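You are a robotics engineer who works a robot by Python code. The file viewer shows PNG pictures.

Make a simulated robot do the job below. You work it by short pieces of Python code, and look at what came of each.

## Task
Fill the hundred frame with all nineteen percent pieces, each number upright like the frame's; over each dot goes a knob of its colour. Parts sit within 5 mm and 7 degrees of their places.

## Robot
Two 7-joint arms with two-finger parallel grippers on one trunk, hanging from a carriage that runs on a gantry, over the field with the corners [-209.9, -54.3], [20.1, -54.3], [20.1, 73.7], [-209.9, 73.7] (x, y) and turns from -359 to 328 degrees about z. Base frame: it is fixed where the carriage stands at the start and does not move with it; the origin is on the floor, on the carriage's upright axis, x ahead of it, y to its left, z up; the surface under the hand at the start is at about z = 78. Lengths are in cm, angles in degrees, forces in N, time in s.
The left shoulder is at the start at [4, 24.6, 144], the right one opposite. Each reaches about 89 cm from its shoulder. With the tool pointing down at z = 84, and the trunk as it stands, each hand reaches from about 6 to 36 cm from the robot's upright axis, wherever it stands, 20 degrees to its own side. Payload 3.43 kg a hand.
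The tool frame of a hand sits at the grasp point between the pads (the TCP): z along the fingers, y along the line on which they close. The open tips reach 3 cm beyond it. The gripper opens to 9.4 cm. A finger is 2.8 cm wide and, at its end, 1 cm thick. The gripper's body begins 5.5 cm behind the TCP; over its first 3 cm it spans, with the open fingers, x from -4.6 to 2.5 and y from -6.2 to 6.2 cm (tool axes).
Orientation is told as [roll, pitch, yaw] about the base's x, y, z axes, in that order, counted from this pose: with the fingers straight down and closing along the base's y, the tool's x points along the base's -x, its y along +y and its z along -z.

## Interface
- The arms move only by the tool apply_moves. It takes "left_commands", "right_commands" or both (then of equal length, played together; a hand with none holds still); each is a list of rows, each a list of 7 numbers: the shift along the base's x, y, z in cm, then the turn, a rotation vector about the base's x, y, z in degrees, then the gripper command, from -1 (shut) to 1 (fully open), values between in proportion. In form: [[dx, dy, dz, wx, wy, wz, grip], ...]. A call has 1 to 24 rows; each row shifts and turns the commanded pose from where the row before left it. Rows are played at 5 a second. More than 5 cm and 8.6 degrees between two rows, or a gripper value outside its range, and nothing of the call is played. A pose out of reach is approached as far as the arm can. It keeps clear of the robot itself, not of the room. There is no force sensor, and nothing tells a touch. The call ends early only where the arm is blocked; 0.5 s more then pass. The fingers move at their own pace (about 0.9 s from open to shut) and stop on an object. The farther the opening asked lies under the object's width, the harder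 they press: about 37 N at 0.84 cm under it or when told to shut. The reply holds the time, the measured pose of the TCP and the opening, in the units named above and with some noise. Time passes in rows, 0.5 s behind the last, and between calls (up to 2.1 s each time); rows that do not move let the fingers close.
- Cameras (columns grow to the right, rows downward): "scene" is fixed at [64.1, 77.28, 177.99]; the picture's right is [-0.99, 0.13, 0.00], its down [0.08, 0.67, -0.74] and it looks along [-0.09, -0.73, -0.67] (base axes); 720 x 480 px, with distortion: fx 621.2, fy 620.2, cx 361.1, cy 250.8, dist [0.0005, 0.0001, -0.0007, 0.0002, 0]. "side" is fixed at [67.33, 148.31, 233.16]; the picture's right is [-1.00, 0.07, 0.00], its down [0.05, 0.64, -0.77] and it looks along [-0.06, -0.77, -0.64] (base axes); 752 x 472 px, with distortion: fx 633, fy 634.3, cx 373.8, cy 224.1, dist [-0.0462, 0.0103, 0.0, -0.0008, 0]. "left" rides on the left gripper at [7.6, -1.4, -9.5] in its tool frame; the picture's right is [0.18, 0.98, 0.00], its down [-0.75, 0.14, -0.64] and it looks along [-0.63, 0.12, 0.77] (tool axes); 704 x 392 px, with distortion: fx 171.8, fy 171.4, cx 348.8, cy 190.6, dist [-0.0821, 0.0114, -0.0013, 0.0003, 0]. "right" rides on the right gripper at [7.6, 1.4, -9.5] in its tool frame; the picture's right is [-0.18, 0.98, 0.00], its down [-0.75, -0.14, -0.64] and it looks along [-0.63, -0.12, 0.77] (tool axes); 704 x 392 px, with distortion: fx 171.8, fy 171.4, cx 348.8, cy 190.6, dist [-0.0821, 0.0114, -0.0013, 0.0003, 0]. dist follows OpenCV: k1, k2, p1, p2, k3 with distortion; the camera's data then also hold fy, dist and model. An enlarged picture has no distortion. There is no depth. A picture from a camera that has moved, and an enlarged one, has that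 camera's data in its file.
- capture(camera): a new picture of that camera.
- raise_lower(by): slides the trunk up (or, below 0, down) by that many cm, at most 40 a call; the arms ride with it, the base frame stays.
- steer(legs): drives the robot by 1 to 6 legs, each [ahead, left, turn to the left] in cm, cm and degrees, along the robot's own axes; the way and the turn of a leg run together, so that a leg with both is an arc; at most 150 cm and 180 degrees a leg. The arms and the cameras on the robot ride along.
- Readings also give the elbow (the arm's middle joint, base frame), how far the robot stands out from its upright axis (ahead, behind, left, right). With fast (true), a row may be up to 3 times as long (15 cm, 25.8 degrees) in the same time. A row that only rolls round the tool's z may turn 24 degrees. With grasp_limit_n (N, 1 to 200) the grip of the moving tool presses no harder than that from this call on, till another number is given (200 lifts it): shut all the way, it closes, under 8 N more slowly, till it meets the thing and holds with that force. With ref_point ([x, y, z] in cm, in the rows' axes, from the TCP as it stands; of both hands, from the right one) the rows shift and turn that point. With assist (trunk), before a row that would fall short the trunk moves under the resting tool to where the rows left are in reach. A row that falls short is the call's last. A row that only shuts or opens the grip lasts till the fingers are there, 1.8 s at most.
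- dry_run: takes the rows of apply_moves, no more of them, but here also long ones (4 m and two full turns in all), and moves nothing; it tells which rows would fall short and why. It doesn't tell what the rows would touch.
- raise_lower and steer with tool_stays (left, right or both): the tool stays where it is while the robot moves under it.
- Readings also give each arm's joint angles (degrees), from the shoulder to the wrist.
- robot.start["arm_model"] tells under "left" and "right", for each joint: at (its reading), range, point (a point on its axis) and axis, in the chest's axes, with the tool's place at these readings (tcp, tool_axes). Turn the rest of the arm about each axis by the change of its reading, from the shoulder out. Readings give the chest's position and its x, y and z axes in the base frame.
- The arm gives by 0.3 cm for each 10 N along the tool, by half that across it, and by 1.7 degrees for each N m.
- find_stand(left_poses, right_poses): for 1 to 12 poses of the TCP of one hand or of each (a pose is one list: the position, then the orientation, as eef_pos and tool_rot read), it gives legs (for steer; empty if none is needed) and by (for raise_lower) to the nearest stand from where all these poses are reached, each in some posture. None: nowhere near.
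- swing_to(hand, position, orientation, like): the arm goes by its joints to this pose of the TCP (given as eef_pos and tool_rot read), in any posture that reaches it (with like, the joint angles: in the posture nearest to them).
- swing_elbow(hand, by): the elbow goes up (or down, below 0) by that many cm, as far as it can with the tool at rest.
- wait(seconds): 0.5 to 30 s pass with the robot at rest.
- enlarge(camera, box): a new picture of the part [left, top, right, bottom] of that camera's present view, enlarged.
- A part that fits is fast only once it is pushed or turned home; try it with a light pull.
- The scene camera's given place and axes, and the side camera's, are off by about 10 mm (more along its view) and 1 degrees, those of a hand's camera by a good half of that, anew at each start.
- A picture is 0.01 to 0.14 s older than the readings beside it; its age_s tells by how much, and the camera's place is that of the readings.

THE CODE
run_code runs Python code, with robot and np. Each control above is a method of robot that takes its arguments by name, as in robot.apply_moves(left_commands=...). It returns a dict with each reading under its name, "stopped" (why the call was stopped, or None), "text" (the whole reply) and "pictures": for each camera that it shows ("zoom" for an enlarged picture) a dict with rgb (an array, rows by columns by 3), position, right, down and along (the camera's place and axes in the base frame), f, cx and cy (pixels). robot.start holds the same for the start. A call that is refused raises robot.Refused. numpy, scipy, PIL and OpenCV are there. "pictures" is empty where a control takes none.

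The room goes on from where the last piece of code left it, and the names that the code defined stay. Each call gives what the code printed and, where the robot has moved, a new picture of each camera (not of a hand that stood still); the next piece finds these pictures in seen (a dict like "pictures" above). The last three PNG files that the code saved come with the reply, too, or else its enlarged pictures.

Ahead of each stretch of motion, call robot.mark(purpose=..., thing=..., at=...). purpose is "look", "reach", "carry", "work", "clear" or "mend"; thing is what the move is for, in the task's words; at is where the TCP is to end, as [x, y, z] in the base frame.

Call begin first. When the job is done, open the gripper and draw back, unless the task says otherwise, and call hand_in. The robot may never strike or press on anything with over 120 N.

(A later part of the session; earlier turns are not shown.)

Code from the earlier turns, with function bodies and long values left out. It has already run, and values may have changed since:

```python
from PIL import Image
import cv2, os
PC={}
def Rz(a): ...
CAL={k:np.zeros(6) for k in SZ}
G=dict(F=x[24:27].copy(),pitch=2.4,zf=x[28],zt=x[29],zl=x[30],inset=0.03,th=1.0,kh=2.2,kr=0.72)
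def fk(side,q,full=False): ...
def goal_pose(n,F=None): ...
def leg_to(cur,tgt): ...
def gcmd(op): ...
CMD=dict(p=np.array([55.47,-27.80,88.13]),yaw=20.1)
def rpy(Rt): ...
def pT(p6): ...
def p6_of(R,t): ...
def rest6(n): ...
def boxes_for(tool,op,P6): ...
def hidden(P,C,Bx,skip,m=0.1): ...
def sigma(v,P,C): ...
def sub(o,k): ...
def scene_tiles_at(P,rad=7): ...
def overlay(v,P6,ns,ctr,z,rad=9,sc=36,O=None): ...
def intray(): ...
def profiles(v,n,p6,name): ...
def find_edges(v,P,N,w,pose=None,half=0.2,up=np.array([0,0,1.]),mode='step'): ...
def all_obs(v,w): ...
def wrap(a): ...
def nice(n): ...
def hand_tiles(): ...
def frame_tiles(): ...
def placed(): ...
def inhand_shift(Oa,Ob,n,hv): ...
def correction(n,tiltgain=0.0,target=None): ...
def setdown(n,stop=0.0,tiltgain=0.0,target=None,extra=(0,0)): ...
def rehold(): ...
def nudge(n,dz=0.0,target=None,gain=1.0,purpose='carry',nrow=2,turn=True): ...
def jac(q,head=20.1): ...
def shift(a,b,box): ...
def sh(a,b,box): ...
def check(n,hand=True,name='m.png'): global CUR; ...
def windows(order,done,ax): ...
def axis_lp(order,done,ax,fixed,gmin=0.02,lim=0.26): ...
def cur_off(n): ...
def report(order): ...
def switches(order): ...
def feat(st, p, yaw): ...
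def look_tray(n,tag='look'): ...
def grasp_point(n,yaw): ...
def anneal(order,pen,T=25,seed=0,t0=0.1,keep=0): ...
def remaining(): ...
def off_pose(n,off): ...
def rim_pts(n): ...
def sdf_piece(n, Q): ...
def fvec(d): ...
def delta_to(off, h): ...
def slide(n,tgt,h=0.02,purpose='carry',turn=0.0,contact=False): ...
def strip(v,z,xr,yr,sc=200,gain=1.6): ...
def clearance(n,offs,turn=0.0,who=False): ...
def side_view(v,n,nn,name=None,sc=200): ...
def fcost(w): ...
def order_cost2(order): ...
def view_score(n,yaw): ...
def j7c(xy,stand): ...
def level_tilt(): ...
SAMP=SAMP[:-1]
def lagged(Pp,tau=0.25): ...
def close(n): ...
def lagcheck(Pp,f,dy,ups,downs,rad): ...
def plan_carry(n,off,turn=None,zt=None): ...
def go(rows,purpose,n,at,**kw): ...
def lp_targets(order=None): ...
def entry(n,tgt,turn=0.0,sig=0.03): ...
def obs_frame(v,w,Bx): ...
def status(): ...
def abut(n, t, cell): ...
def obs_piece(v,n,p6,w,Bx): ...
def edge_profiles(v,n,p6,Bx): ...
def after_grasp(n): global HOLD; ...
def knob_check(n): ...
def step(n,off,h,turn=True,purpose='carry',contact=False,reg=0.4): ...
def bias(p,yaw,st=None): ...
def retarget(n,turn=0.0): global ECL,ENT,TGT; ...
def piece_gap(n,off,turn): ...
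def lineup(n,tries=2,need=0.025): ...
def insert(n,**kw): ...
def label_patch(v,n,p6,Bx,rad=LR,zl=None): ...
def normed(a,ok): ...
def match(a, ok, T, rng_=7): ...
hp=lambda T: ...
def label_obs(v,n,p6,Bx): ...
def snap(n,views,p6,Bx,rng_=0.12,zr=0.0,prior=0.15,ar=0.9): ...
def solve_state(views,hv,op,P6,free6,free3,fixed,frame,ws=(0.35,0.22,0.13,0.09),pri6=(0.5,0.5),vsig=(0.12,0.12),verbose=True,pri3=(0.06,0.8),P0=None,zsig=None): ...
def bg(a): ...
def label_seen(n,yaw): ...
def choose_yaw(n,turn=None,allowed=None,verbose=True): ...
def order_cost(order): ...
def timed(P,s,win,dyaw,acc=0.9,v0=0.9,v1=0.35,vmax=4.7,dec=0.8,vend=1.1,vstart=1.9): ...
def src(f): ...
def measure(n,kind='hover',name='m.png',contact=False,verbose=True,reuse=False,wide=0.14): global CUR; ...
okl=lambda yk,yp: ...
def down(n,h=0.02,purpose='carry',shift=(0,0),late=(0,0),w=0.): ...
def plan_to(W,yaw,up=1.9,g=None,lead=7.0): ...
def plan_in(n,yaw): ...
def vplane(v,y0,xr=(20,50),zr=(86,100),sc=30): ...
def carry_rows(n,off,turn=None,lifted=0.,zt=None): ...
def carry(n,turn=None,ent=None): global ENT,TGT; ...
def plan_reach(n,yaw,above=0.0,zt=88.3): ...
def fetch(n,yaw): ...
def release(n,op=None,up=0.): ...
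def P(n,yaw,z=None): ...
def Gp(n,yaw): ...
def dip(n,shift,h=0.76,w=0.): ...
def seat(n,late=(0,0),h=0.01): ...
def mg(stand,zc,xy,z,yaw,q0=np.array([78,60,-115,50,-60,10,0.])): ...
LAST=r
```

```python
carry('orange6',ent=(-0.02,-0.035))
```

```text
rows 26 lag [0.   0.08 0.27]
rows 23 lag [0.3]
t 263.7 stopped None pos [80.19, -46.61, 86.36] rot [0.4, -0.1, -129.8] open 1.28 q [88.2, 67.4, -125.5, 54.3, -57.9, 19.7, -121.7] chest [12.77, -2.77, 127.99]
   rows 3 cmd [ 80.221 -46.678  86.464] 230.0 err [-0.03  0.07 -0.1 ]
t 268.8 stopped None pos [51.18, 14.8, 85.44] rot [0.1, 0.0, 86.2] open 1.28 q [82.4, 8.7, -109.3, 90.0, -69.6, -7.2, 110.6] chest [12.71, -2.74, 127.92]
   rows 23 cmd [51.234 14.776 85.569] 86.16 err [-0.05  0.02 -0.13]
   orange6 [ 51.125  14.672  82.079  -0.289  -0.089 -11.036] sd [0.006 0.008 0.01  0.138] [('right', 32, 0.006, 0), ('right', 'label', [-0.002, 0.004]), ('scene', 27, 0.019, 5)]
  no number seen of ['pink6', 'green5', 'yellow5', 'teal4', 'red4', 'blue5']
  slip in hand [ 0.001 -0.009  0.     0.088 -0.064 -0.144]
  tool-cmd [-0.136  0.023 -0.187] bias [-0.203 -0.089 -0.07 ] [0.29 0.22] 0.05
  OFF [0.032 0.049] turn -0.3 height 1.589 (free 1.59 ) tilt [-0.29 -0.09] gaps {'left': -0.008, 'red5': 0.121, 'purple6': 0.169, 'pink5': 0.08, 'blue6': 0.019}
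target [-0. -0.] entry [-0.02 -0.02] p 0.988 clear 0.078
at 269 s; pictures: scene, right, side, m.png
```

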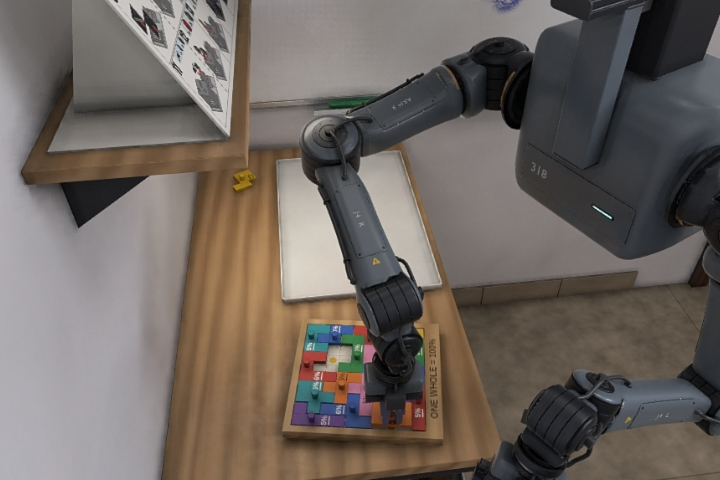

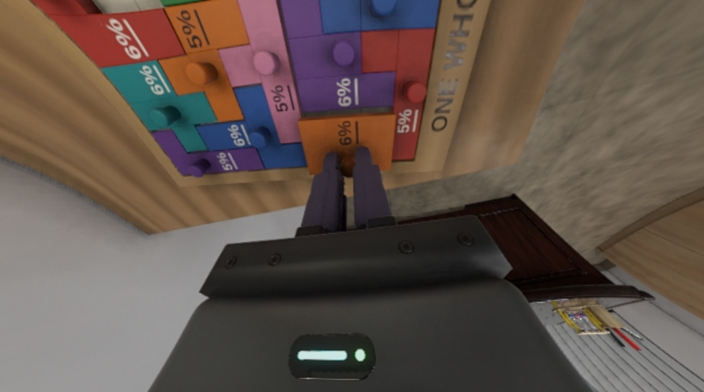

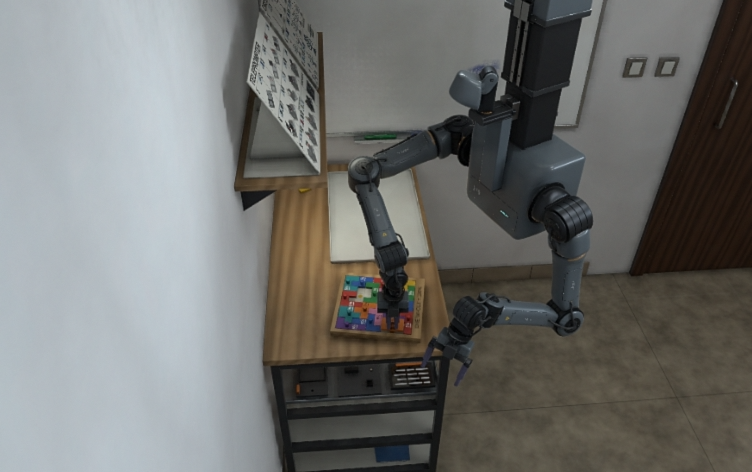

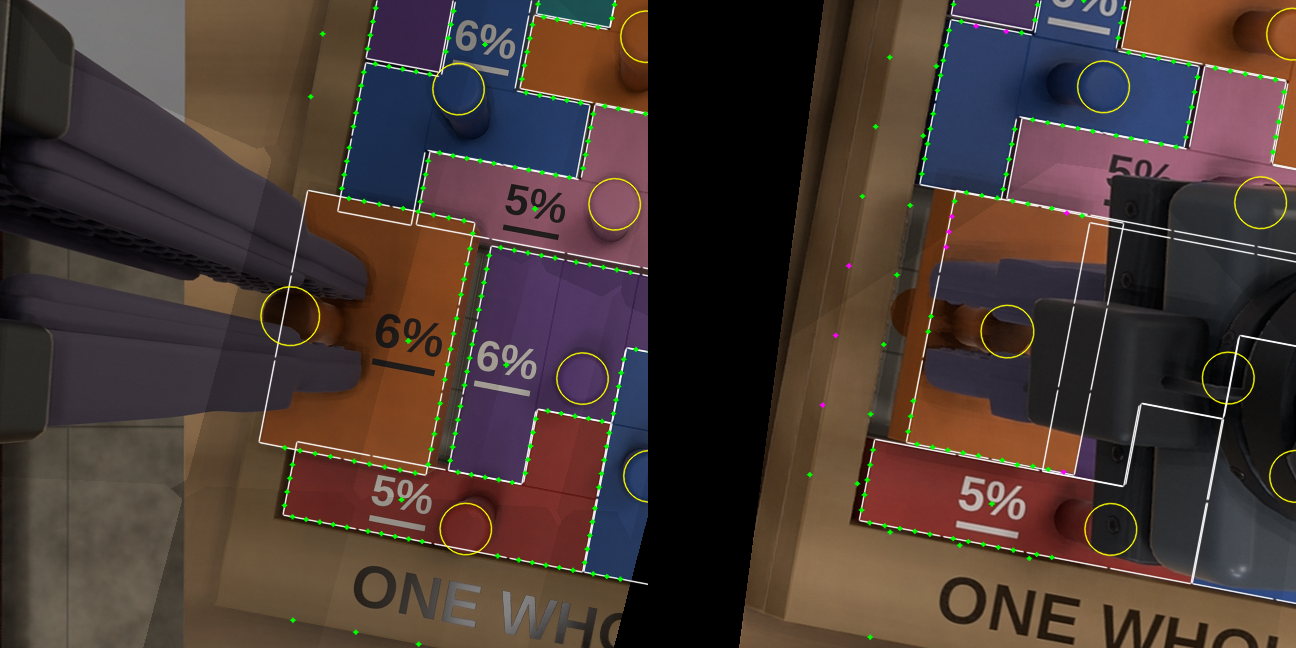

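```python
dip('orange6',(-0.06,-0.06),h=0.72)
if CUR['h']<0.86 and CUR['zfree']<0.88:
    seat('orange6',late=np.clip(np.array([-0.01,-0.01])-CUR['off'],-0.05,0.05)*0.5)
```

```text
t 269.9 stopped None pos [51.02, 14.86, 84.65] rot [0.1, 0.0, 86.2] open 1.28 q [81.7, 8.5, -109.7, 89.4, -69.0, -7.8, 110.2] chest [12.71, -2.74, 127.92]
   rows 4 cmd [51.164 14.728 84.701] 86.16 err [-0.14  0.13 -0.05]
   orange6 [ 51.002  14.628  81.331  -0.241  -0.142 -11.037] sd [0.006 0.008 0.01  0.132] [('right', 32, 0.002, 0), ('right', 'label', [-0.001, 0.001]), ('scene', 24, 0.005, 2)]
  no number seen of ['pink6', 'green5', 'yellow5', 'teal4', 'red4', 'blue5']
  slip in hand [-0.005  0.006 -0.     0.054 -0.047  0.098]
  tool-cmd [-0.184  0.022 -0.066] bias [-0.153 -0.014 -0.14 ] [0.29 0.23] -0.05
  OFF [-0.083 -0.024] turn -0.28 height 0.841 (free 0.84 ) tilt [-0.24 -0.14] gaps {'left': 0.066, 'red5': 0.009, 'purple6': 0.101, 'pink5': 0.191, 'blue6': 0.132}
t 270.7 stopped None pos [51.14, 14.92, 83.82] rot [0.2, 0.0, 86.2] open 1.28 q [80.8, 8.2, -110.2, 88.4, -68.3, -8.2, 109.4] chest [12.71, -2.74, 127.92]
   rows 3 cmd [51.189 14.731 83.87 ] 86.16 err [-0.05  0.19 -0.05]
   orange6 [ 51.006  14.631  80.509  -0.196  -0.158 -10.954] sd [0.006 0.008 0.01  0.157] [('right', 17, 0.002, 0), ('right', 'label', [-0.0, -0.0]), ('scene', 27, 0.005, 1)]
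  no number seen of ['pink6', 'green5', 'yellow5', 'teal4', 'red4', 'blue5']
  slip in hand [-0.002  0.003 -0.002  0.055 -0.052  0.029]
  tool-cmd [-0.203  0.02  -0.055] bias [-0.153 -0.014 -0.14 ] [0.32 0.24] 0.01
  OFF [-0.079 -0.018] turn -0.21 height 0.019 (free 0.02 ) tilt [-0.2  -0.16] gaps {'left': 0.065, 'red5': 0.016, 'purple6': 0.11, 'pink5': 0.187, 'blue6': 0.132}
   {'teal6': (0.031, -0.108, 0.13), 'pink6': (0.031, 0.033, -0.05), 'green5': (-0.026, 0.031, -0.23), 'red5': (-0.049, -0.054, -0.05), 'blue4': (0.055, -0.052, 0.26), 'yellow5': (0.023, -0.002, -0.41), 'orange5': (0.021, -0.049, -0.3), 'teal4': (0.033, -0.034, -0.03), 'purple6': (-0.107, -0.079, -0.03), 'red4': (0.03, -0.015, -0.46), 'blue5': (-0.044, -0.028, -0.05), 'pink5': (0.051, -0.053, 0.07), 'green6': (-0.008, -0.051, -0.19), 'blue6': (0.001, 0.041, 0.06), 'red6': (0.054, -0.044, 0.1), 'teal5': (0.067, -0.031, -0.05), 'purple5': (0.063, 0.052, -0.05)}
at 271 s; pictures: scene, right, side, m.png
```

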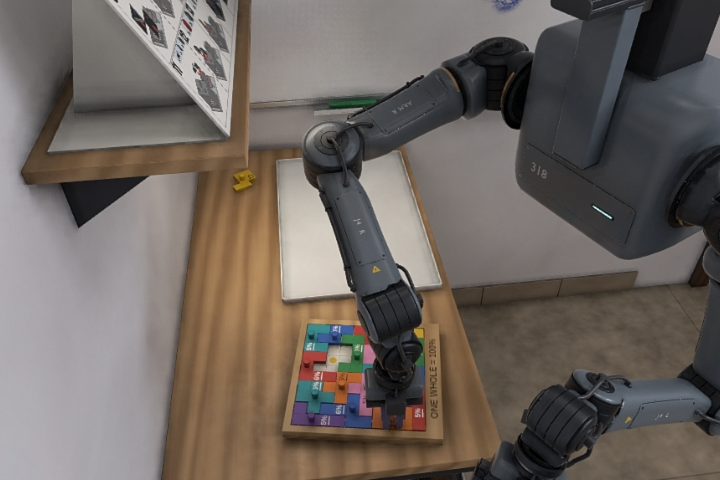

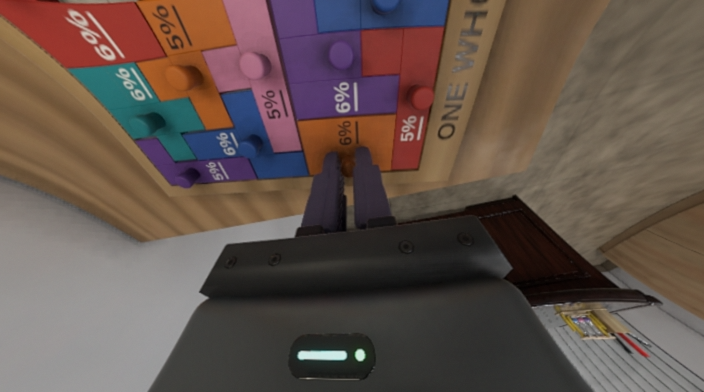

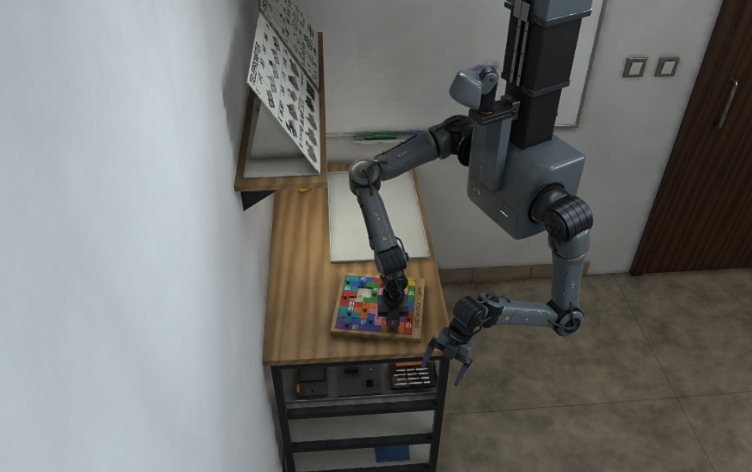

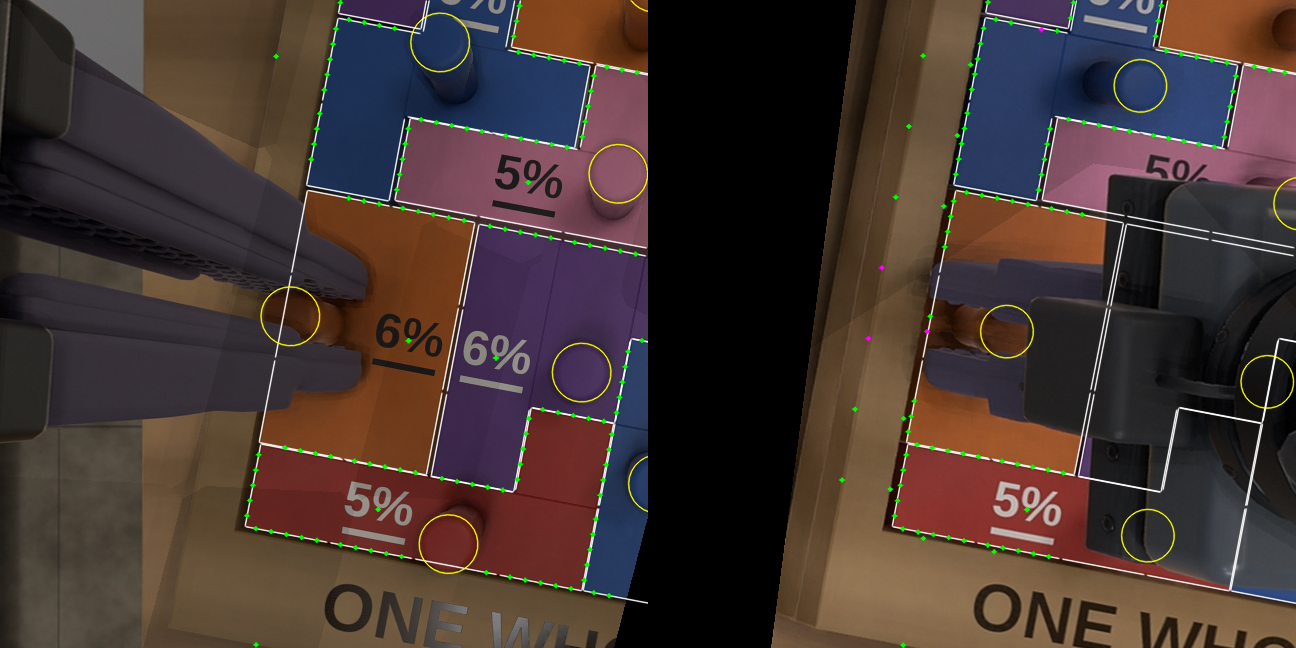

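```python
release('orange6',up=4.4); assert abs(CUR['zfree'])<0.15
Qs=[[85.5,76.9,-122.2,111.8,-55.7,-13.8,0],[80.1,85.4,-123.6,127,-53.2,-25.5,0],[89.2,104.6,-127.9,115.6,-54.1,-15.6,0],[90.2,68.5,-125.4,95.3,-54.7,-2.9,0],[82.5,110.5,-121,100.2,-51.9,-3.7,0],[86.3,45.1,-114.6,102.4,-64.1,-8.4,0],[79.8,38.3,-115.8,129.6,-69.2,-26.1,0],[83.5,43.8,-109.2,94.7,-66.9,-6.3,0],[88.2,67.4,-125.5,54.3,-57.9,19.7,0],[78.9,85,-119.9,63,-52.3,16.3,0],[77.8,93.6,-117.6,52.6,-56.5,23.3,0],[79,107.1,-110.1,75,-61.2,11,0]]
for q in Qs:
    p,R,ax,pt=fk('right',np.array(q),True); o=[(Rz(h)@pt[3]+[20,-2.7,128]).round(0) for h in (26,35)]; print('tcp',p.round(0),'elbow',pt[3].round(0),'base',o,'tcp base',(Rz(35)@p+[20,-2.7,128]).round(0))
print(LAST['right_elbow'],LAST['robot x, y, heading'])
for st in [(20,-2.7,26),(20,-2.7,30),(20,-2.7,35)]: print(st,mg(st,128,PC['yellow6']['pose'][:2],82.4,110),mg(st,128,goal_pose('yellow6')[:2],84,110))
```

```text
t 272.4 stopped None pos [51.02, 14.82, 88.12] rot [0.2, 0.0, 86.2] open 3.18 q [85.5, 9.5, -107.8, 93.2, -71.7, -5.1, 112.8] chest [12.76, -2.7, 127.76]
   rows 4 cmd [51.189 14.731 88.27 ] 86.16 err [-0.17  0.09 -0.15]
   orange6 [ 51.013  14.647  80.491  -0.      0.    -10.862] sd [0.006 0.005 0.003 0.146] [('right', 21, 0.001, 0), ('right', 'label', [0.0, -0.0]), ('scene', 34, 0.008, 0), ('scene', 'label', [0.003, 0.009])]
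  no number seen of ['pink6', 'green5', 'yellow5', 'teal4', 'red4', 'blue5']
  tool-cmd [-0.144  0.062 -0.11 ] bias [-0.153 -0.014 -0.14 ] [0.37 0.25] 0.02
  OFF [-0.077  0.003] turn -0.12 height 0.0 (free 0.0 ) tilt [-0.  0.] gaps {'left': 0.049, 'red5': 0.027, 'purple6': 0.128, 'pink5': 0.179, 'blue6': 0.129}
   {'teal6': (0.03, -0.104, 0.15), 'orange6': (-0.077, 0.003, -0.12), 'pink6': (0.028, 0.036, -0.05), 'green5': (-0.028, 0.035, -0.23), 'red5': (-0.052, -0.05, -0.03), 'blue4': (0.05, -0.048, 0.28), 'yellow5': (0.021, 0.001, -0.41), 'orange5': (0.018, -0.046, -0.27), 'teal4': (0.031, -0.031, -0.03), 'purple6': (-0.103, -0.073, 0.01), 'red4': (0.028, -0.012, -0.46), 'blue5': (-0.046, -0.024, -0.05), 'pink5': (0.046, -0.048, 0.06), 'green6': (-0.011, -0.048, -0.18), 'blue6': (-0.003, 0.045, 0.05), 'red6': (0.049, -0.039, 0.08), 'teal5': (0.065, -0.028, -0.04), 'purple5': (0.062, 0.056, -0.05)}
tcp [ 33. -43. -45.] elbow [ 14. -57.  -2.] base [array([ 58., -48., 126.]), array([ 64., -41., 126.])] tcp base [ 71. -19.  83.]
tcp [ 24. -39. -45.] elbow [  9. -58.  -3.] base [array([ 54., -51., 125.]), array([ 61., -45., 125.])] tcp base [ 62. -21.  83.]
tcp [ 20. -52. -45.] elbow [ -2. -58.  -2.] base [array([ 43., -56., 126.]), array([ 51., -51., 126.])] tcp base [ 67. -34.  83.]
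tcp [ 41. -47. -45.] elbow [ 19. -55.  -2.] base [array([ 61., -44., 126.]), array([ 67., -37., 126.])] tcp base [ 80. -18.  83.]
tcp [ 16. -64. -45.] elbow [ -5. -57.  -0.] base [array([ 40., -57., 128.]), array([ 48., -53., 128.])] tcp base [ 70. -46.  83.]
tcp [ 44. -26. -43.] elbow [ 30. -47.  -3.] base [array([ 67., -32., 125.]), array([ 71., -24., 125.])] tcp base [71.  1. 85.]
tcp [ 27. -17. -43.] elbow [ 32. -43.  -6.] base [array([ 67., -28., 122.]), array([ 71., -20., 122.])] tcp base [52. -1. 85.]
tcp [ 47. -27. -42.] elbow [ 30. -46.  -4.] base [array([ 67., -31., 124.]), array([ 71., -23., 124.])] tcp base [74.  3. 86.]
tcp [ 42. -69. -42.] elbow [ 19. -55.  -2.] base [array([ 61., -44., 126.]), array([ 67., -37., 126.])] tcp base [ 94. -35.  86.]
tcp [ 28. -74. -45.] elbow [  9. -58.  -3.] base [array([ 54., -51., 125.]), array([ 61., -45., 125.])] tcp base [ 85. -47.  83.]
tcp [ 17. -82. -41.] elbow [  4. -59.  -2.] base [array([ 50., -53., 126.]), array([ 57., -48., 126.])] tcp base [ 81. -60.  87.]
tcp [ 15. -76. -39.] elbow [ -3. -58.   0.] base [array([ 42., -56., 128.]), array([ 51., -52., 128.])] tcp base [ 76. -57.  89.]
[58.47, -11.4, 124.03] [12.91, -2.92, 25.7]
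(20, -2.7, 26) (17.0, 0.0, [56.0, 67.0, -127.0, 19.0, -34.0, 53.0, -8.0], [58.0, -45.0, 118.0]) (20.0, 0.0, [83.0, 36.0, -116.0, 114.0, -64.0, -17.0, 81.0], [68.0, -26.0, 123.0])
(20, -2.7, 30) (19.0, 0.0, [48.0, 73.0, -118.0, 21.0, -35.0, 51.0, -10.0], [59.0, -45.0, 119.0]) (19.0, 0.0, [82.0, 41.0, -115.0, 117.0, -65.0, -19.0, 83.0], [69.0, -26.0, 123.0])
(20, -2.7, 35) (25.0, 0.0, [29.0, 80.0, -101.0, 27.0, -30.0, 50.0, -7.0], [59.0, -45.0, 120.0]) (19.0, 0.0, [80.0, 48.0, -114.0, 120.0, -65.0, -21.0, 84.0], [71.0, -26.0, 122.0])
at 272 s; pictures: scene, right, side, m.png
```

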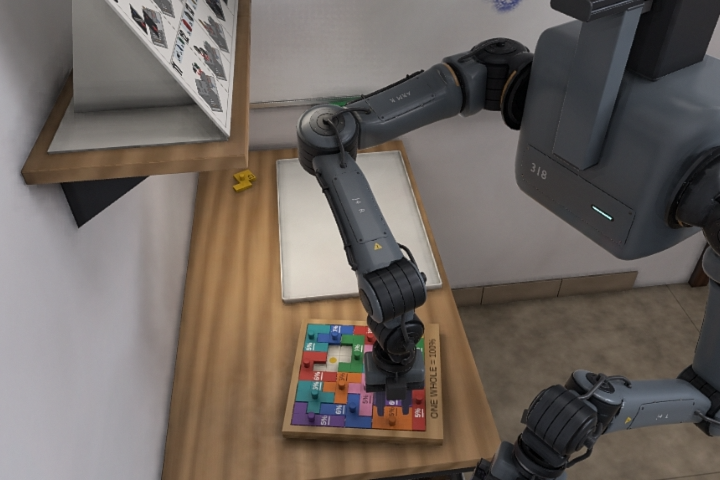

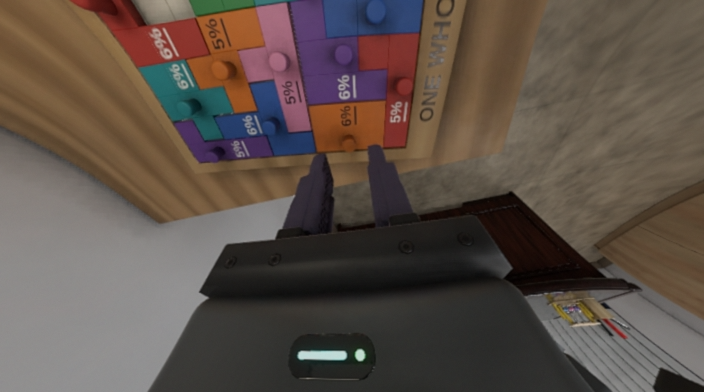

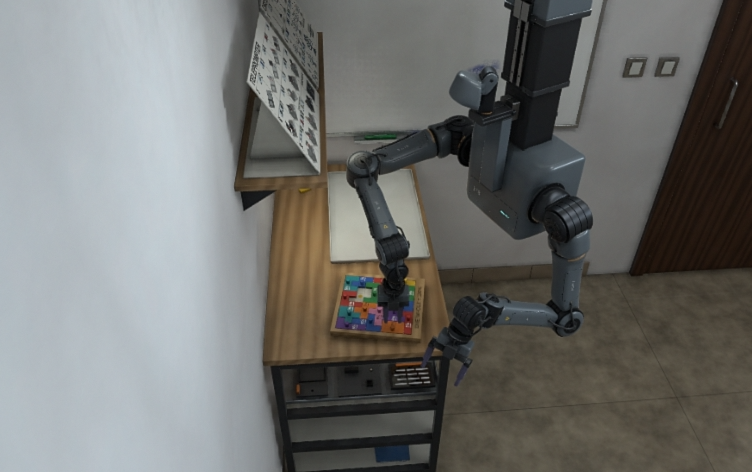

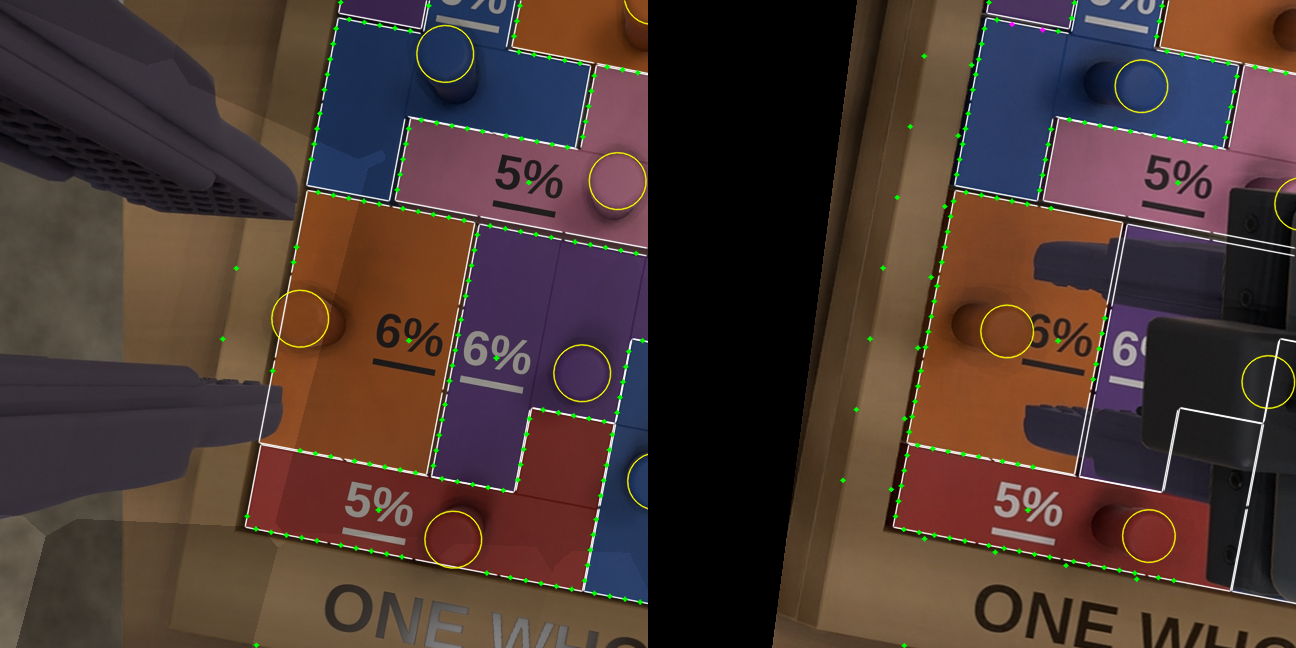

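```python
cur=np.array(LAST['robot x, y, heading'],float); tgt=np.array([20.0,-2.6,33.0]); leg=leg_to(cur,tgt); print(cur,leg)
exp=np.r_[tgt[:2]+Rz(tgt[2]-cur[2])[:2,:2]@(CMD['p'][:2]-cur[:2]),CMD['p'][2]]; print(exp)
robot.mark(purpose='reach',thing=nice('yellow6'),at=[round(float(a),1) for a in exp])
r=robot.steer(legs=[leg]); LAST=r; print(r['text'])
ca=np.array(LAST['chest axes']); STP=(*LAST['chest position'][:2],float(np.degrees(np.arctan2(ca[0,1],ca[0,0])))); STAND=3
CMD['p']=np.array(LAST['right_eef_pos'],float); CMD['yaw']=LAST['right_tool_rot'][2]
measure('orange6'); status(); choose_yaw('yellow6')
n='yellow6'
for yw in (83,160):
    p=np.array(P(n,yw)[:3]); d=p-CMD['p']; g=np.array(Gp(n,0)[:3])-p; dy=wrap(G['F'][2]-PC[n]['pose'][2])
    print(n,robot.dry_run(right_commands=[[d[0],d[1],0,0,0,yw-CMD['yaw'],0],[0,0,d[2],0,0,0,0],[0,0,7,0,0,0,0],[g[0],g[1],0,0,0,dy,0],[0,0,g[2]-7,0,0,0,0]])['text'][:400])
```

```text
[12.91 -2.92 25.7 ] [6.341074827664564, -3.1983533773152755, 7.300000000000001]
[55.726 19.771 88.27 ]
clock: 275.6
left_eef_pos: [39.96, 39.94, 91.15]
left_tool_rot: [-11.1, -19.2, 63.9]
left_opening: 9.38
left_joint angles: [-8.4, 10.1, -8.4, 128.5, 20.9, -97.8, 24.7]
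left_elbow: [3.19, 24.55, 94.17]
right_eef_pos: [53.22, 16.88, 88.13]
right_tool_rot: [0.2, 0.1, 89.4]
right_opening: 3.18
right_joint angles: [85.5, 9.5, -107.8, 93.2, -71.7, -5.1, 112.8]
right_elbow: [62.12, -8.55, 124.19]
trunk travel left (down, up): [-43.1, 35.0]
robot x, y, heading: [15.66, -2.73, 28.6]
stands out: [48.0, 9.4, 36.2, 34.0]
chest position: [15.94, -2.75, 127.7]
chest axes: [[0.8763, 0.4818, 0.0], [-0.4818, 0.8763, 0.0], [0.0, 0.0, 1.0]]
stopped in leg 1: the robot was blocked (the scanner: something stands in the base's way); the commanded pose is now the measured one
   orange6 [ 51.009  14.647  80.491  -0.001   0.002 -10.77 ] sd [0.005 0.005 0.003 0.104] [('right', 31, 0.002, 0), ('right', 'label', [0.002, 0.003]), ('scene', 25, 0.005, 0)]
  no number seen of ['pink6', 'yellow5', 'teal4', 'red4', 'blue5', 'green6']
  tool-cmd [-0.143  0.01   0.029] bias [-0.05  -0.057 -0.004] [0.4  0.22] 0.02
  OFF [-0.08   0.002] turn -0.03 height 0.0 (free 0.0 ) tilt [-0.  0.] gaps {'left': 0.056, 'red5': 0.029, 'purple6': 0.134, 'pink5': 0.18, 'blue6': 0.134}
   {'teal6': (0.03, -0.105, 0.15), 'orange6': (-0.08, 0.002, -0.03), 'pink6': (0.026, 0.036, -0.07), 'green5': (-0.031, 0.037, -0.23), 'red5': (-0.052, -0.048, -0.03), 'blue4': (0.046, -0.05, 0.29), 'yellow5': (0.018, 0.002, -0.42), 'orange5': (0.019, -0.047, -0.28), 'teal4': (0.029, -0.031, -0.04), 'purple6': (-0.105, -0.075, 0.01), 'red4': (0.025, -0.012, -0.47), 'blue5': (-0.047, -0.024, -0.06), 'pink5': (0.045, -0.048, 0.05), 'green6': (-0.012, -0.049, -0.19), 'blue6': (-0.002, 0.045, 0.05), 'red6': (0.047, -0.044, 0.04), 'teal5': (0.063, -0.031, -0.06), 'purple5': (0.062, 0.054, -0.05)}
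c 132 185 [(83, 45, 0.019, 0.5, 0.5), (98, 60, 0.019, 0.4, 0.5), (113, 75, 0.018, 0.2, 0.5), (188, 150, 0.011, 0.0, 0.8), (158, 120, 0.013, 0.0, 0.6), (173, 135, 0.012, 0.0, 0.7), (203, 165, 0.013, 0.0, 0.8), (128, 90, 0.018, 0.1, 0.4)]
yellow6 right hand would fall short: row 2 (row 2: the arm is stretched; short by 2.6 cm and 0.0 degrees; another posture of the arm reaches the last pose; with assist the robot looks for a place from which the rows are in reach)
yellow6 right hand would fall short: row 2 (row 2: the arm is stretched; short by 2.2 cm and 0.0 degrees; another posture of the arm reaches the last pose; with assist the robot looks for a place from which the rows are in reach)
at 276 s; pictures: scene, right, left, side, m.png
```

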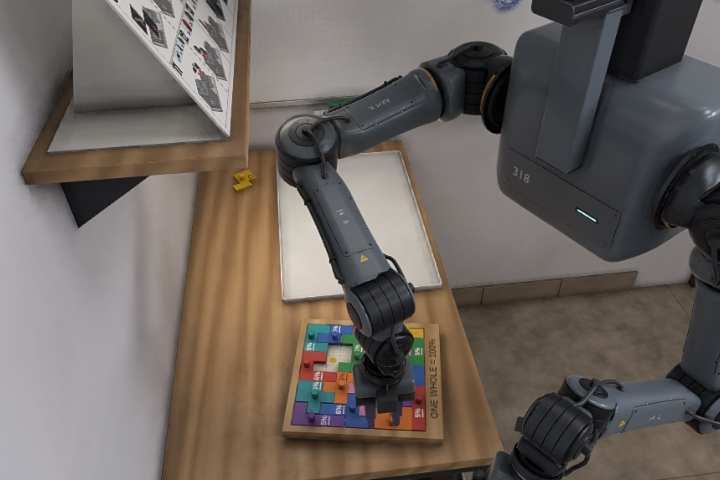

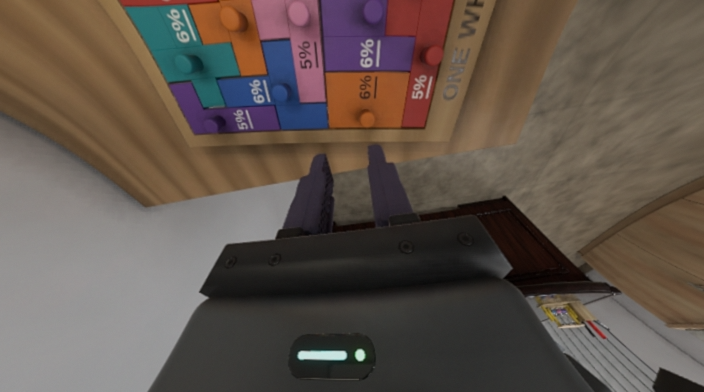

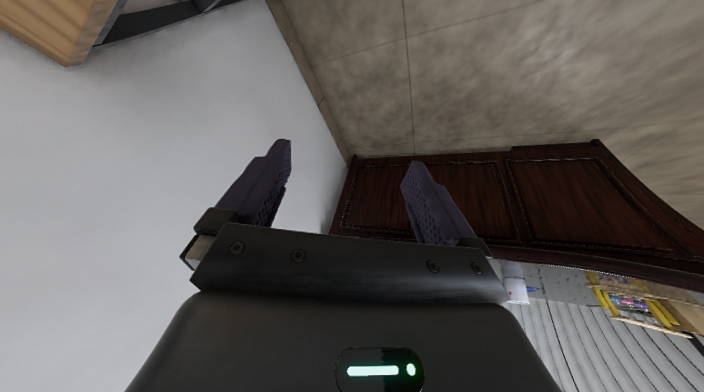

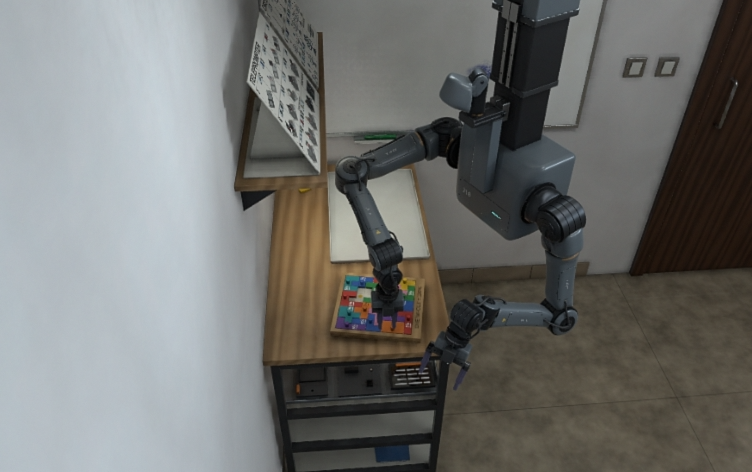

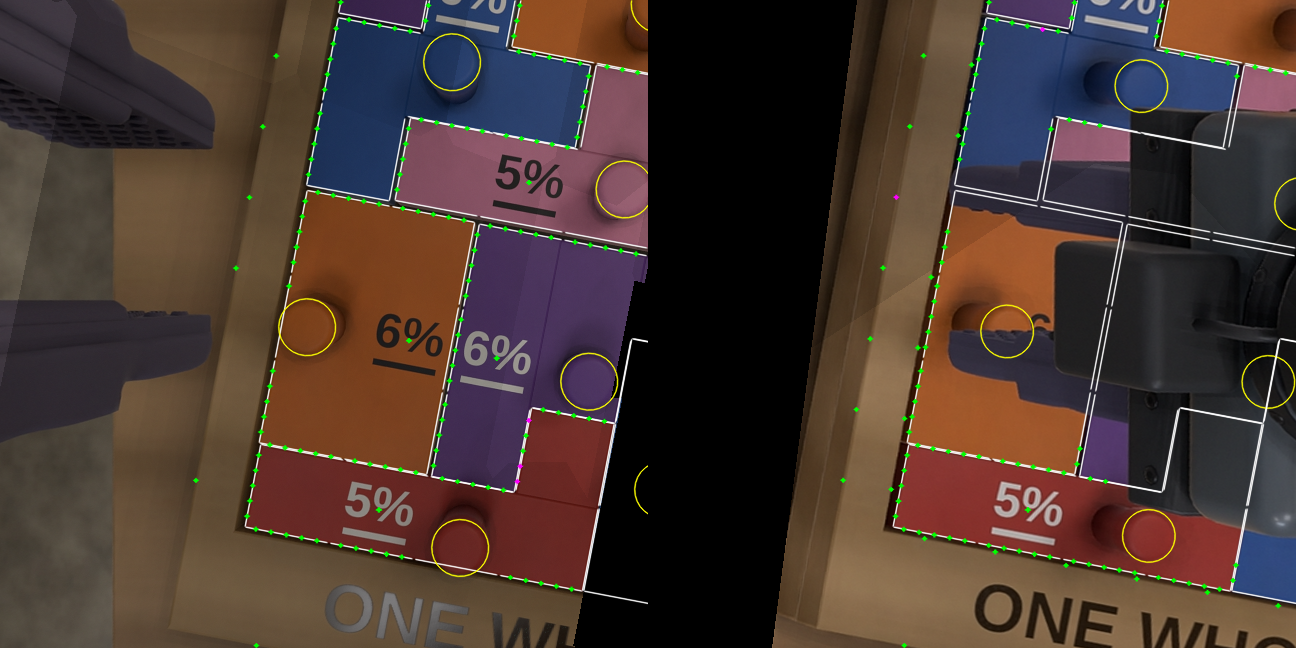

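```python
for zc in (124,122,120,118):
    print(zc,mg(STP,zc,PC['yellow6']['pose'][:2],82.4,110),mg(STP,zc,PC['yellow6']['pose'][:2],90,110)[:2],mg(STP,zc,goal_pose('yellow6')[:2],84,110),mg(STP,zc,goal_pose('yellow6')[:2],90,110)[:2])
p=np.array(P('yellow6',90)[:3]); d=p-CMD['p']
for dz in (5,6,7,8,9):
    print(dz,robot.dry_run(right_commands=[[0,0,dz,0,0,0,0],[d[0],d[1],0,0,0,0,0],[0,0,d[2],0,0,0,0],[1.0,-1.0,0,0,0,0,0]])['text'][:160])
print(robot.dry_run(left_commands=[[0,0,8,0,0,0,1]])['text'])
for yp in range(15,200,15): print(yp,round(view_score('yellow6',yp),3),np.round(label_seen('yellow6',yp),1))
```

```text
124 (6.0, 0.0, [56.0, 68.0, -141.0, 13.0, -17.0, 64.0, 10.0], [56.0, -44.0, 114.0]) (0.0, 0.0) (19.0, 0.0, [91.0, 41.0, -117.0, 115.0, -65.0, -10.0, 80.0], [65.0, -27.0, 123.0]) (17.0, 0.0)
122 (6.0, 0.0, [62.0, 68.0, -141.0, 13.0, -30.0, 63.0, -1.0], [56.0, -44.0, 113.0]) (0.0, 1.1) (18.0, 0.0, [94.0, 41.0, -118.0, 117.0, -66.0, -8.0, 82.0], [65.0, -27.0, 123.0]) (17.0, 0.0)
120 (5.0, 0.0, [67.0, 69.0, -142.0, 14.0, -38.0, 63.0, -9.0], [57.0, -44.0, 112.0]) (0.0, 3.5) (18.0, 0.0, [98.0, 42.0, -119.0, 119.0, -66.0, -6.0, 83.0], [65.0, -27.0, 122.0]) (17.0, 0.0)
118 (3.0, 0.0, [72.0, 69.0, -144.0, 13.0, -44.0, 63.0, -14.0], [57.0, -44.0, 111.0]) (0.0, 6.8) (17.0, 0.0, [102.0, 42.0, -120.0, 121.0, -67.0, -3.0, 85.0], [65.0, -27.0, 122.0]) (17.0, 0.0)
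5 right hand would fall short: row 4 (row 4: joint 3 at its end (1 is at the shoulder); short by 0.7 cm and 0.0 degrees; the last pose is in reach with the trunk 
6 right hand would fall short: row 4 (row 4: joint 3 at its end (1 is at the shoulder); short by 0.4 cm and 0.0 degrees; the last pose is in reach with the trunk 
7 every row is in reach
8 every row is in reach
9 right hand would fall short: row 2 (row 2: joint 3, 4 at its end (1 is at the shoulder); short by 1.1 cm and 0.0 degrees; another posture of the arm reaches the
every row is in reach
15 0.016 [0.8 0.5]
30 0.018 [0.7 0.4]
45 0.019 [0.5 0.5]
60 0.019 [0.4 0.5]
75 0.018 [0.2 0.5]
90 0.018 [0.1 0.4]
105 0.017 [0.  0.5]
120 0.013 [0.  0.6]
135 0.012 [0.  0.7]
150 0.011 [0.  0.8]
165 0.013 [0.  0.8]
180 0.015 [0.  0.7]
195 0.017 [0.  0.5]
at 276 s; pictures: scene, side
```

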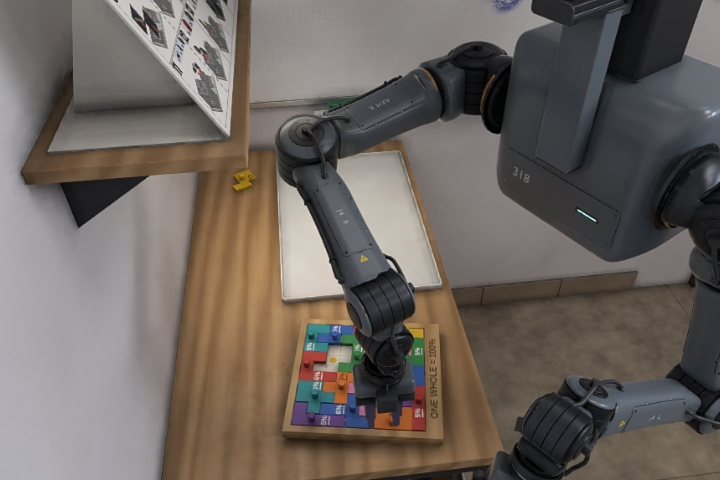

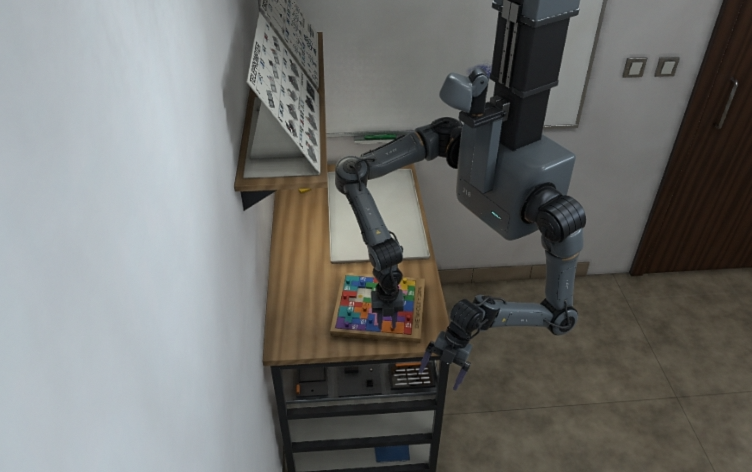

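```python
cur=np.array(LAST['robot x, y, heading'],float); tgt=np.array([19.8,cur[1]+0.15,cur[2]]); leg=leg_to(cur,tgt); print(cur,leg)
exp=np.r_[tgt[:2]+CMD['p'][:2]-cur[:2],CMD['p'][2]]
robot.mark(purpose='reach',thing=nice('yellow6'),at=[round(float(a),1) for a in exp])
r=robot.steer(legs=[leg]); LAST=r; print(r['text'])
ca=np.array(LAST['chest axes']); STP=(*LAST['chest position'][:2],float(np.degrees(np.arctan2(ca[0,1],ca[0,0]))))
SAMP[:]=[s for s in SAMP if s[0]!=3]
CMD['p']=np.array(LAST['right_eef_pos'],float); CMD['yaw']=LAST['right_tool_rot'][2]
measure('orange6')
n='yellow6'
for yw in (83,160):
    p=np.array(P(n,yw)[:3]); d=p-CMD['p']; g=np.array(Gp(n,0)[:3])-p; dy=wrap(G['F'][2]-PC[n]['pose'][2])
    print(n,robot.dry_run(right_commands=[[d[0],d[1],0,0,0,yw-CMD['yaw'],0],[0,0,d[2],0,0,0,0],[0,0,7,0,0,0,0],[g[0],g[1],0,0,0,dy,0],[0,0,g[2]-7,0,0,0,0]])['text'][:400])
    for e in (0.5,1,1.5): print('  extra',e,robot.dry_run(right_commands=[[d[0],d[1],0,0,0,yw-CMD['yaw'],0],[0,0,d[2],0,0,0,0],[e*.7,-e*.7,0,0,0,0,0]])['text'][:130])
```

```text
[15.66 -2.73 28.6 ] [3.706653296962931, -1.8500868455599155, 0.0]
clock: 278.5
left_eef_pos: [42.89, 40.02, 91.23]
left_tool_rot: [-11.1, -19.2, 63.9]
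left_opening: 9.38
left_joint angles: [-8.4, 10.1, -8.4, 128.5, 20.9, -97.8, 24.7]
left_elbow: [5.85, 24.85, 94.16]
right_eef_pos: [55.93, 17.13, 88.2]
right_tool_rot: [0.2, 0.1, 89.3]
right_opening: 3.18
right_joint angles: [85.5, 9.6, -107.8, 93.1, -71.7, -5.1, 112.7]
right_elbow: [64.86, -8.27, 124.06]
trunk travel left (down, up): [-43.1, 35.0]
robot x, y, heading: [18.61, -2.79, 28.9]
stands out: [48.1, 9.4, 36.2, 34.1]
chest position: [18.67, -2.54, 127.82]
chest axes: [[0.8767, 0.481, 0.0004], [-0.481, 0.8767, -0.0002], [-0.0004, 0.0, 1.0]]
stopped in leg 1: the robot was blocked; the commanded pose is now the measured one
   orange6 [ 51.011  14.647  80.491  -0.      0.004 -10.783] sd [0.006 0.005 0.003 0.112] [('right', 21, 0.004, 0), ('right', 'label', [0.005, 0.002]), ('scene', 32, 0.007, 1), ('scene', 'label', [0.001, 0.009])]
  no number seen of ['pink6', 'blue4', 'yellow5', 'orange5', 'teal4', 'red4', 'green6']
  tool-cmd [ 0.225 -0.041  0.011] bias [-0.047 -0.056 -0.007] [0.35 0.25] 0.07
  OFF [-0.081  0.007] turn -0.03 height -0.0 (free 0.0 ) tilt [-0.  0.] gaps {'left': 0.051, 'red5': 0.032, 'purple6': 0.137, 'pink5': 0.179, 'blue6': 0.129}
yellow6 every row is in reach
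  extra 0.5 every row is in reach
  extra 1 right hand would fall short: row 3 (row 3: the arm is stretched; short by 0.5 cm and 0.0 degrees; the last pose is in reach with t
  extra 1.5 right hand would fall short: row 3 (row 3: the arm is stretched; short by 0.9 cm and 0.0 degrees; the last pose is in reach with t
yellow6 every row is in reach
  extra 0.5 every row is in reach
  extra 1 every row is in reach
  extra 1.5 right hand would fall short: row 3 (row 3: the arm is stretched; short by 0.8 cm and 0.0 degrees; the last pose is in reach with t
at 279 s; pictures: scene, right, left, side, m.png
```

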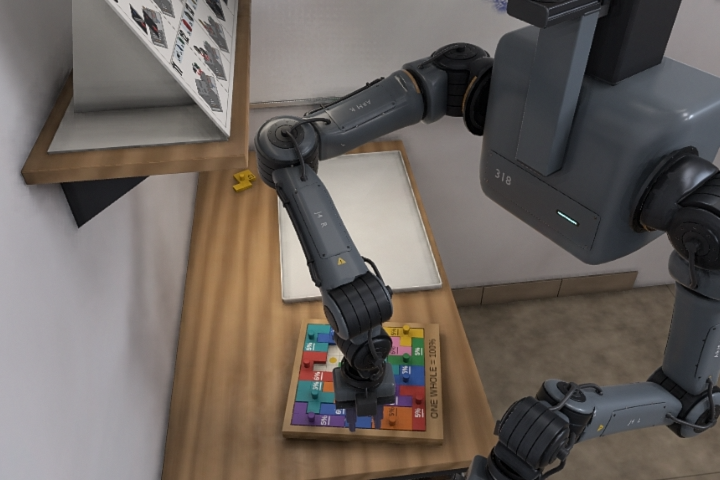

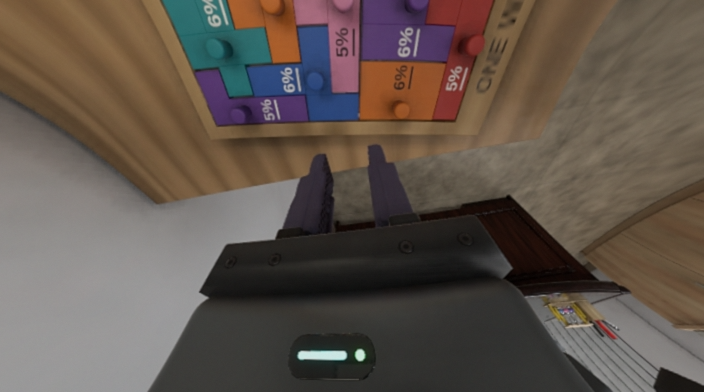

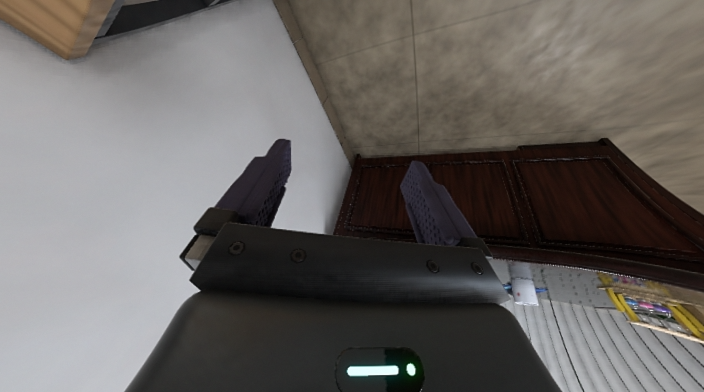

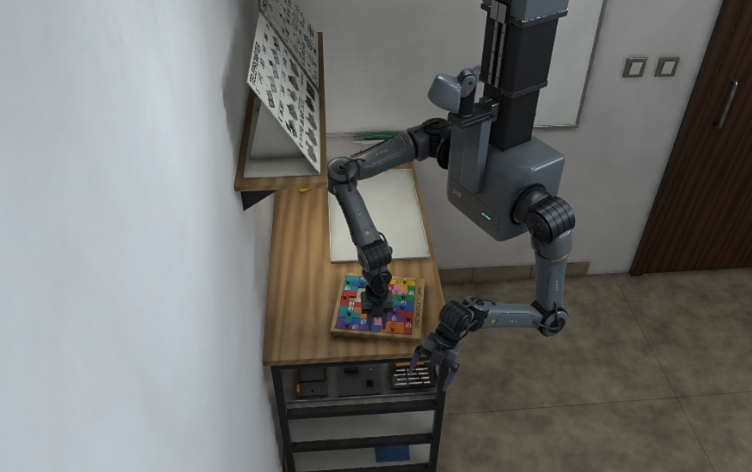

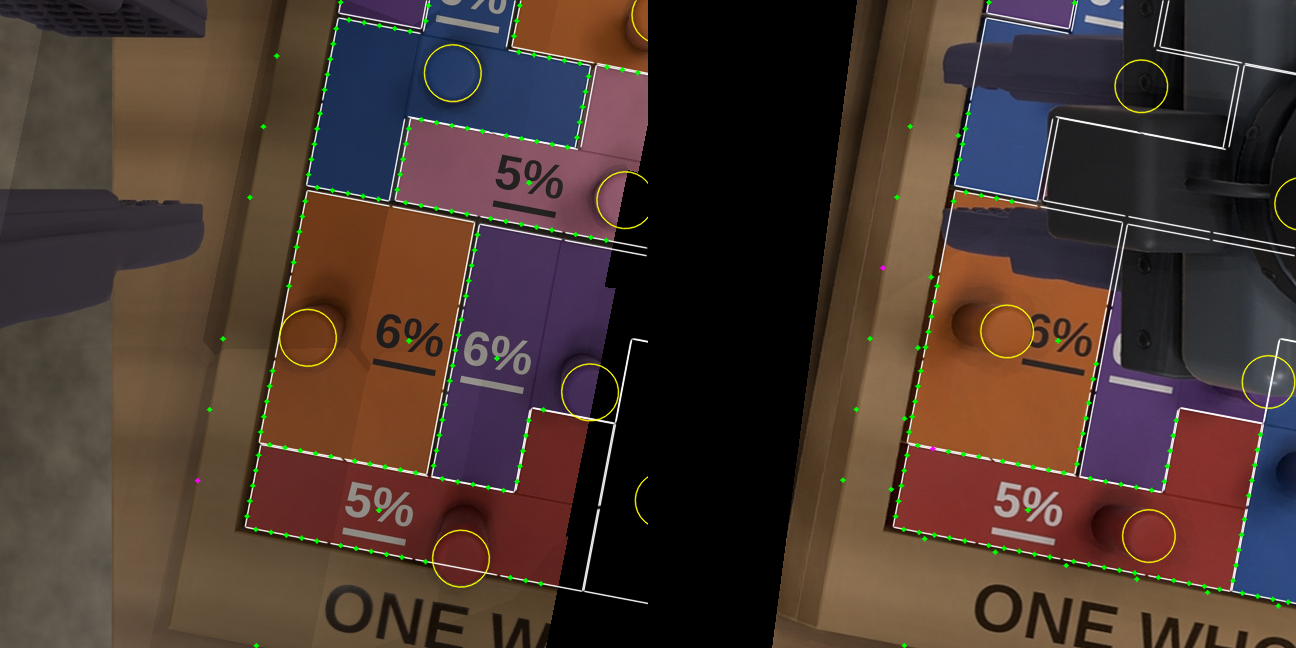

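```python
out=[]
for cam in ('scene','side'):
    a=robot.start['pictures'][cam]['rgb'].astype(np.float32); b=robot.capture(camera=cam)['pictures'][cam]['rgb'].astype(np.float32)
    b2=b*np.median(a)/np.median(b); d=np.abs(cv2.GaussianBlur(a,(0,0),0.8)-cv2.GaussianBlur(b2,(0,0),0.8)).max(2)
    out.append(np.hstack([a[:472,:720],np.repeat(np.clip(d*5,0,255)[:472,:720,None],3,2)]).astype(np.uint8))
Image.fromarray(np.vstack(out)).save('a.png')
z=robot.enlarge(camera='scene',box=[200,80,380,200]); Image.fromarray(z['pictures']['zoom']['rgb']).save('b.png')
z=robot.enlarge(camera='side',box=[270,120,420,214]); Image.fromarray(z['pictures']['zoom']['rgb']).save('c.png')
print(list(CAL.keys()),CAL)
```

```text
['scene', 'side', 'left', 'right'] {'scene': array([ 0.559, -0.778,  0.722,  0.486, -0.423,  0.355]), 'side': array([-0.152, -0.702,  0.467,  0.234,  0.234,  0.055]), 'left': array([-0.246, -0.227,  0.531, -0.277,  0.046,  0.187]), 'right': array([-0.079,  0.149,  0.368,  0.13 , -0.086,  0.172])}
at 279 s; pictures: a.png, b.png, c.png
```

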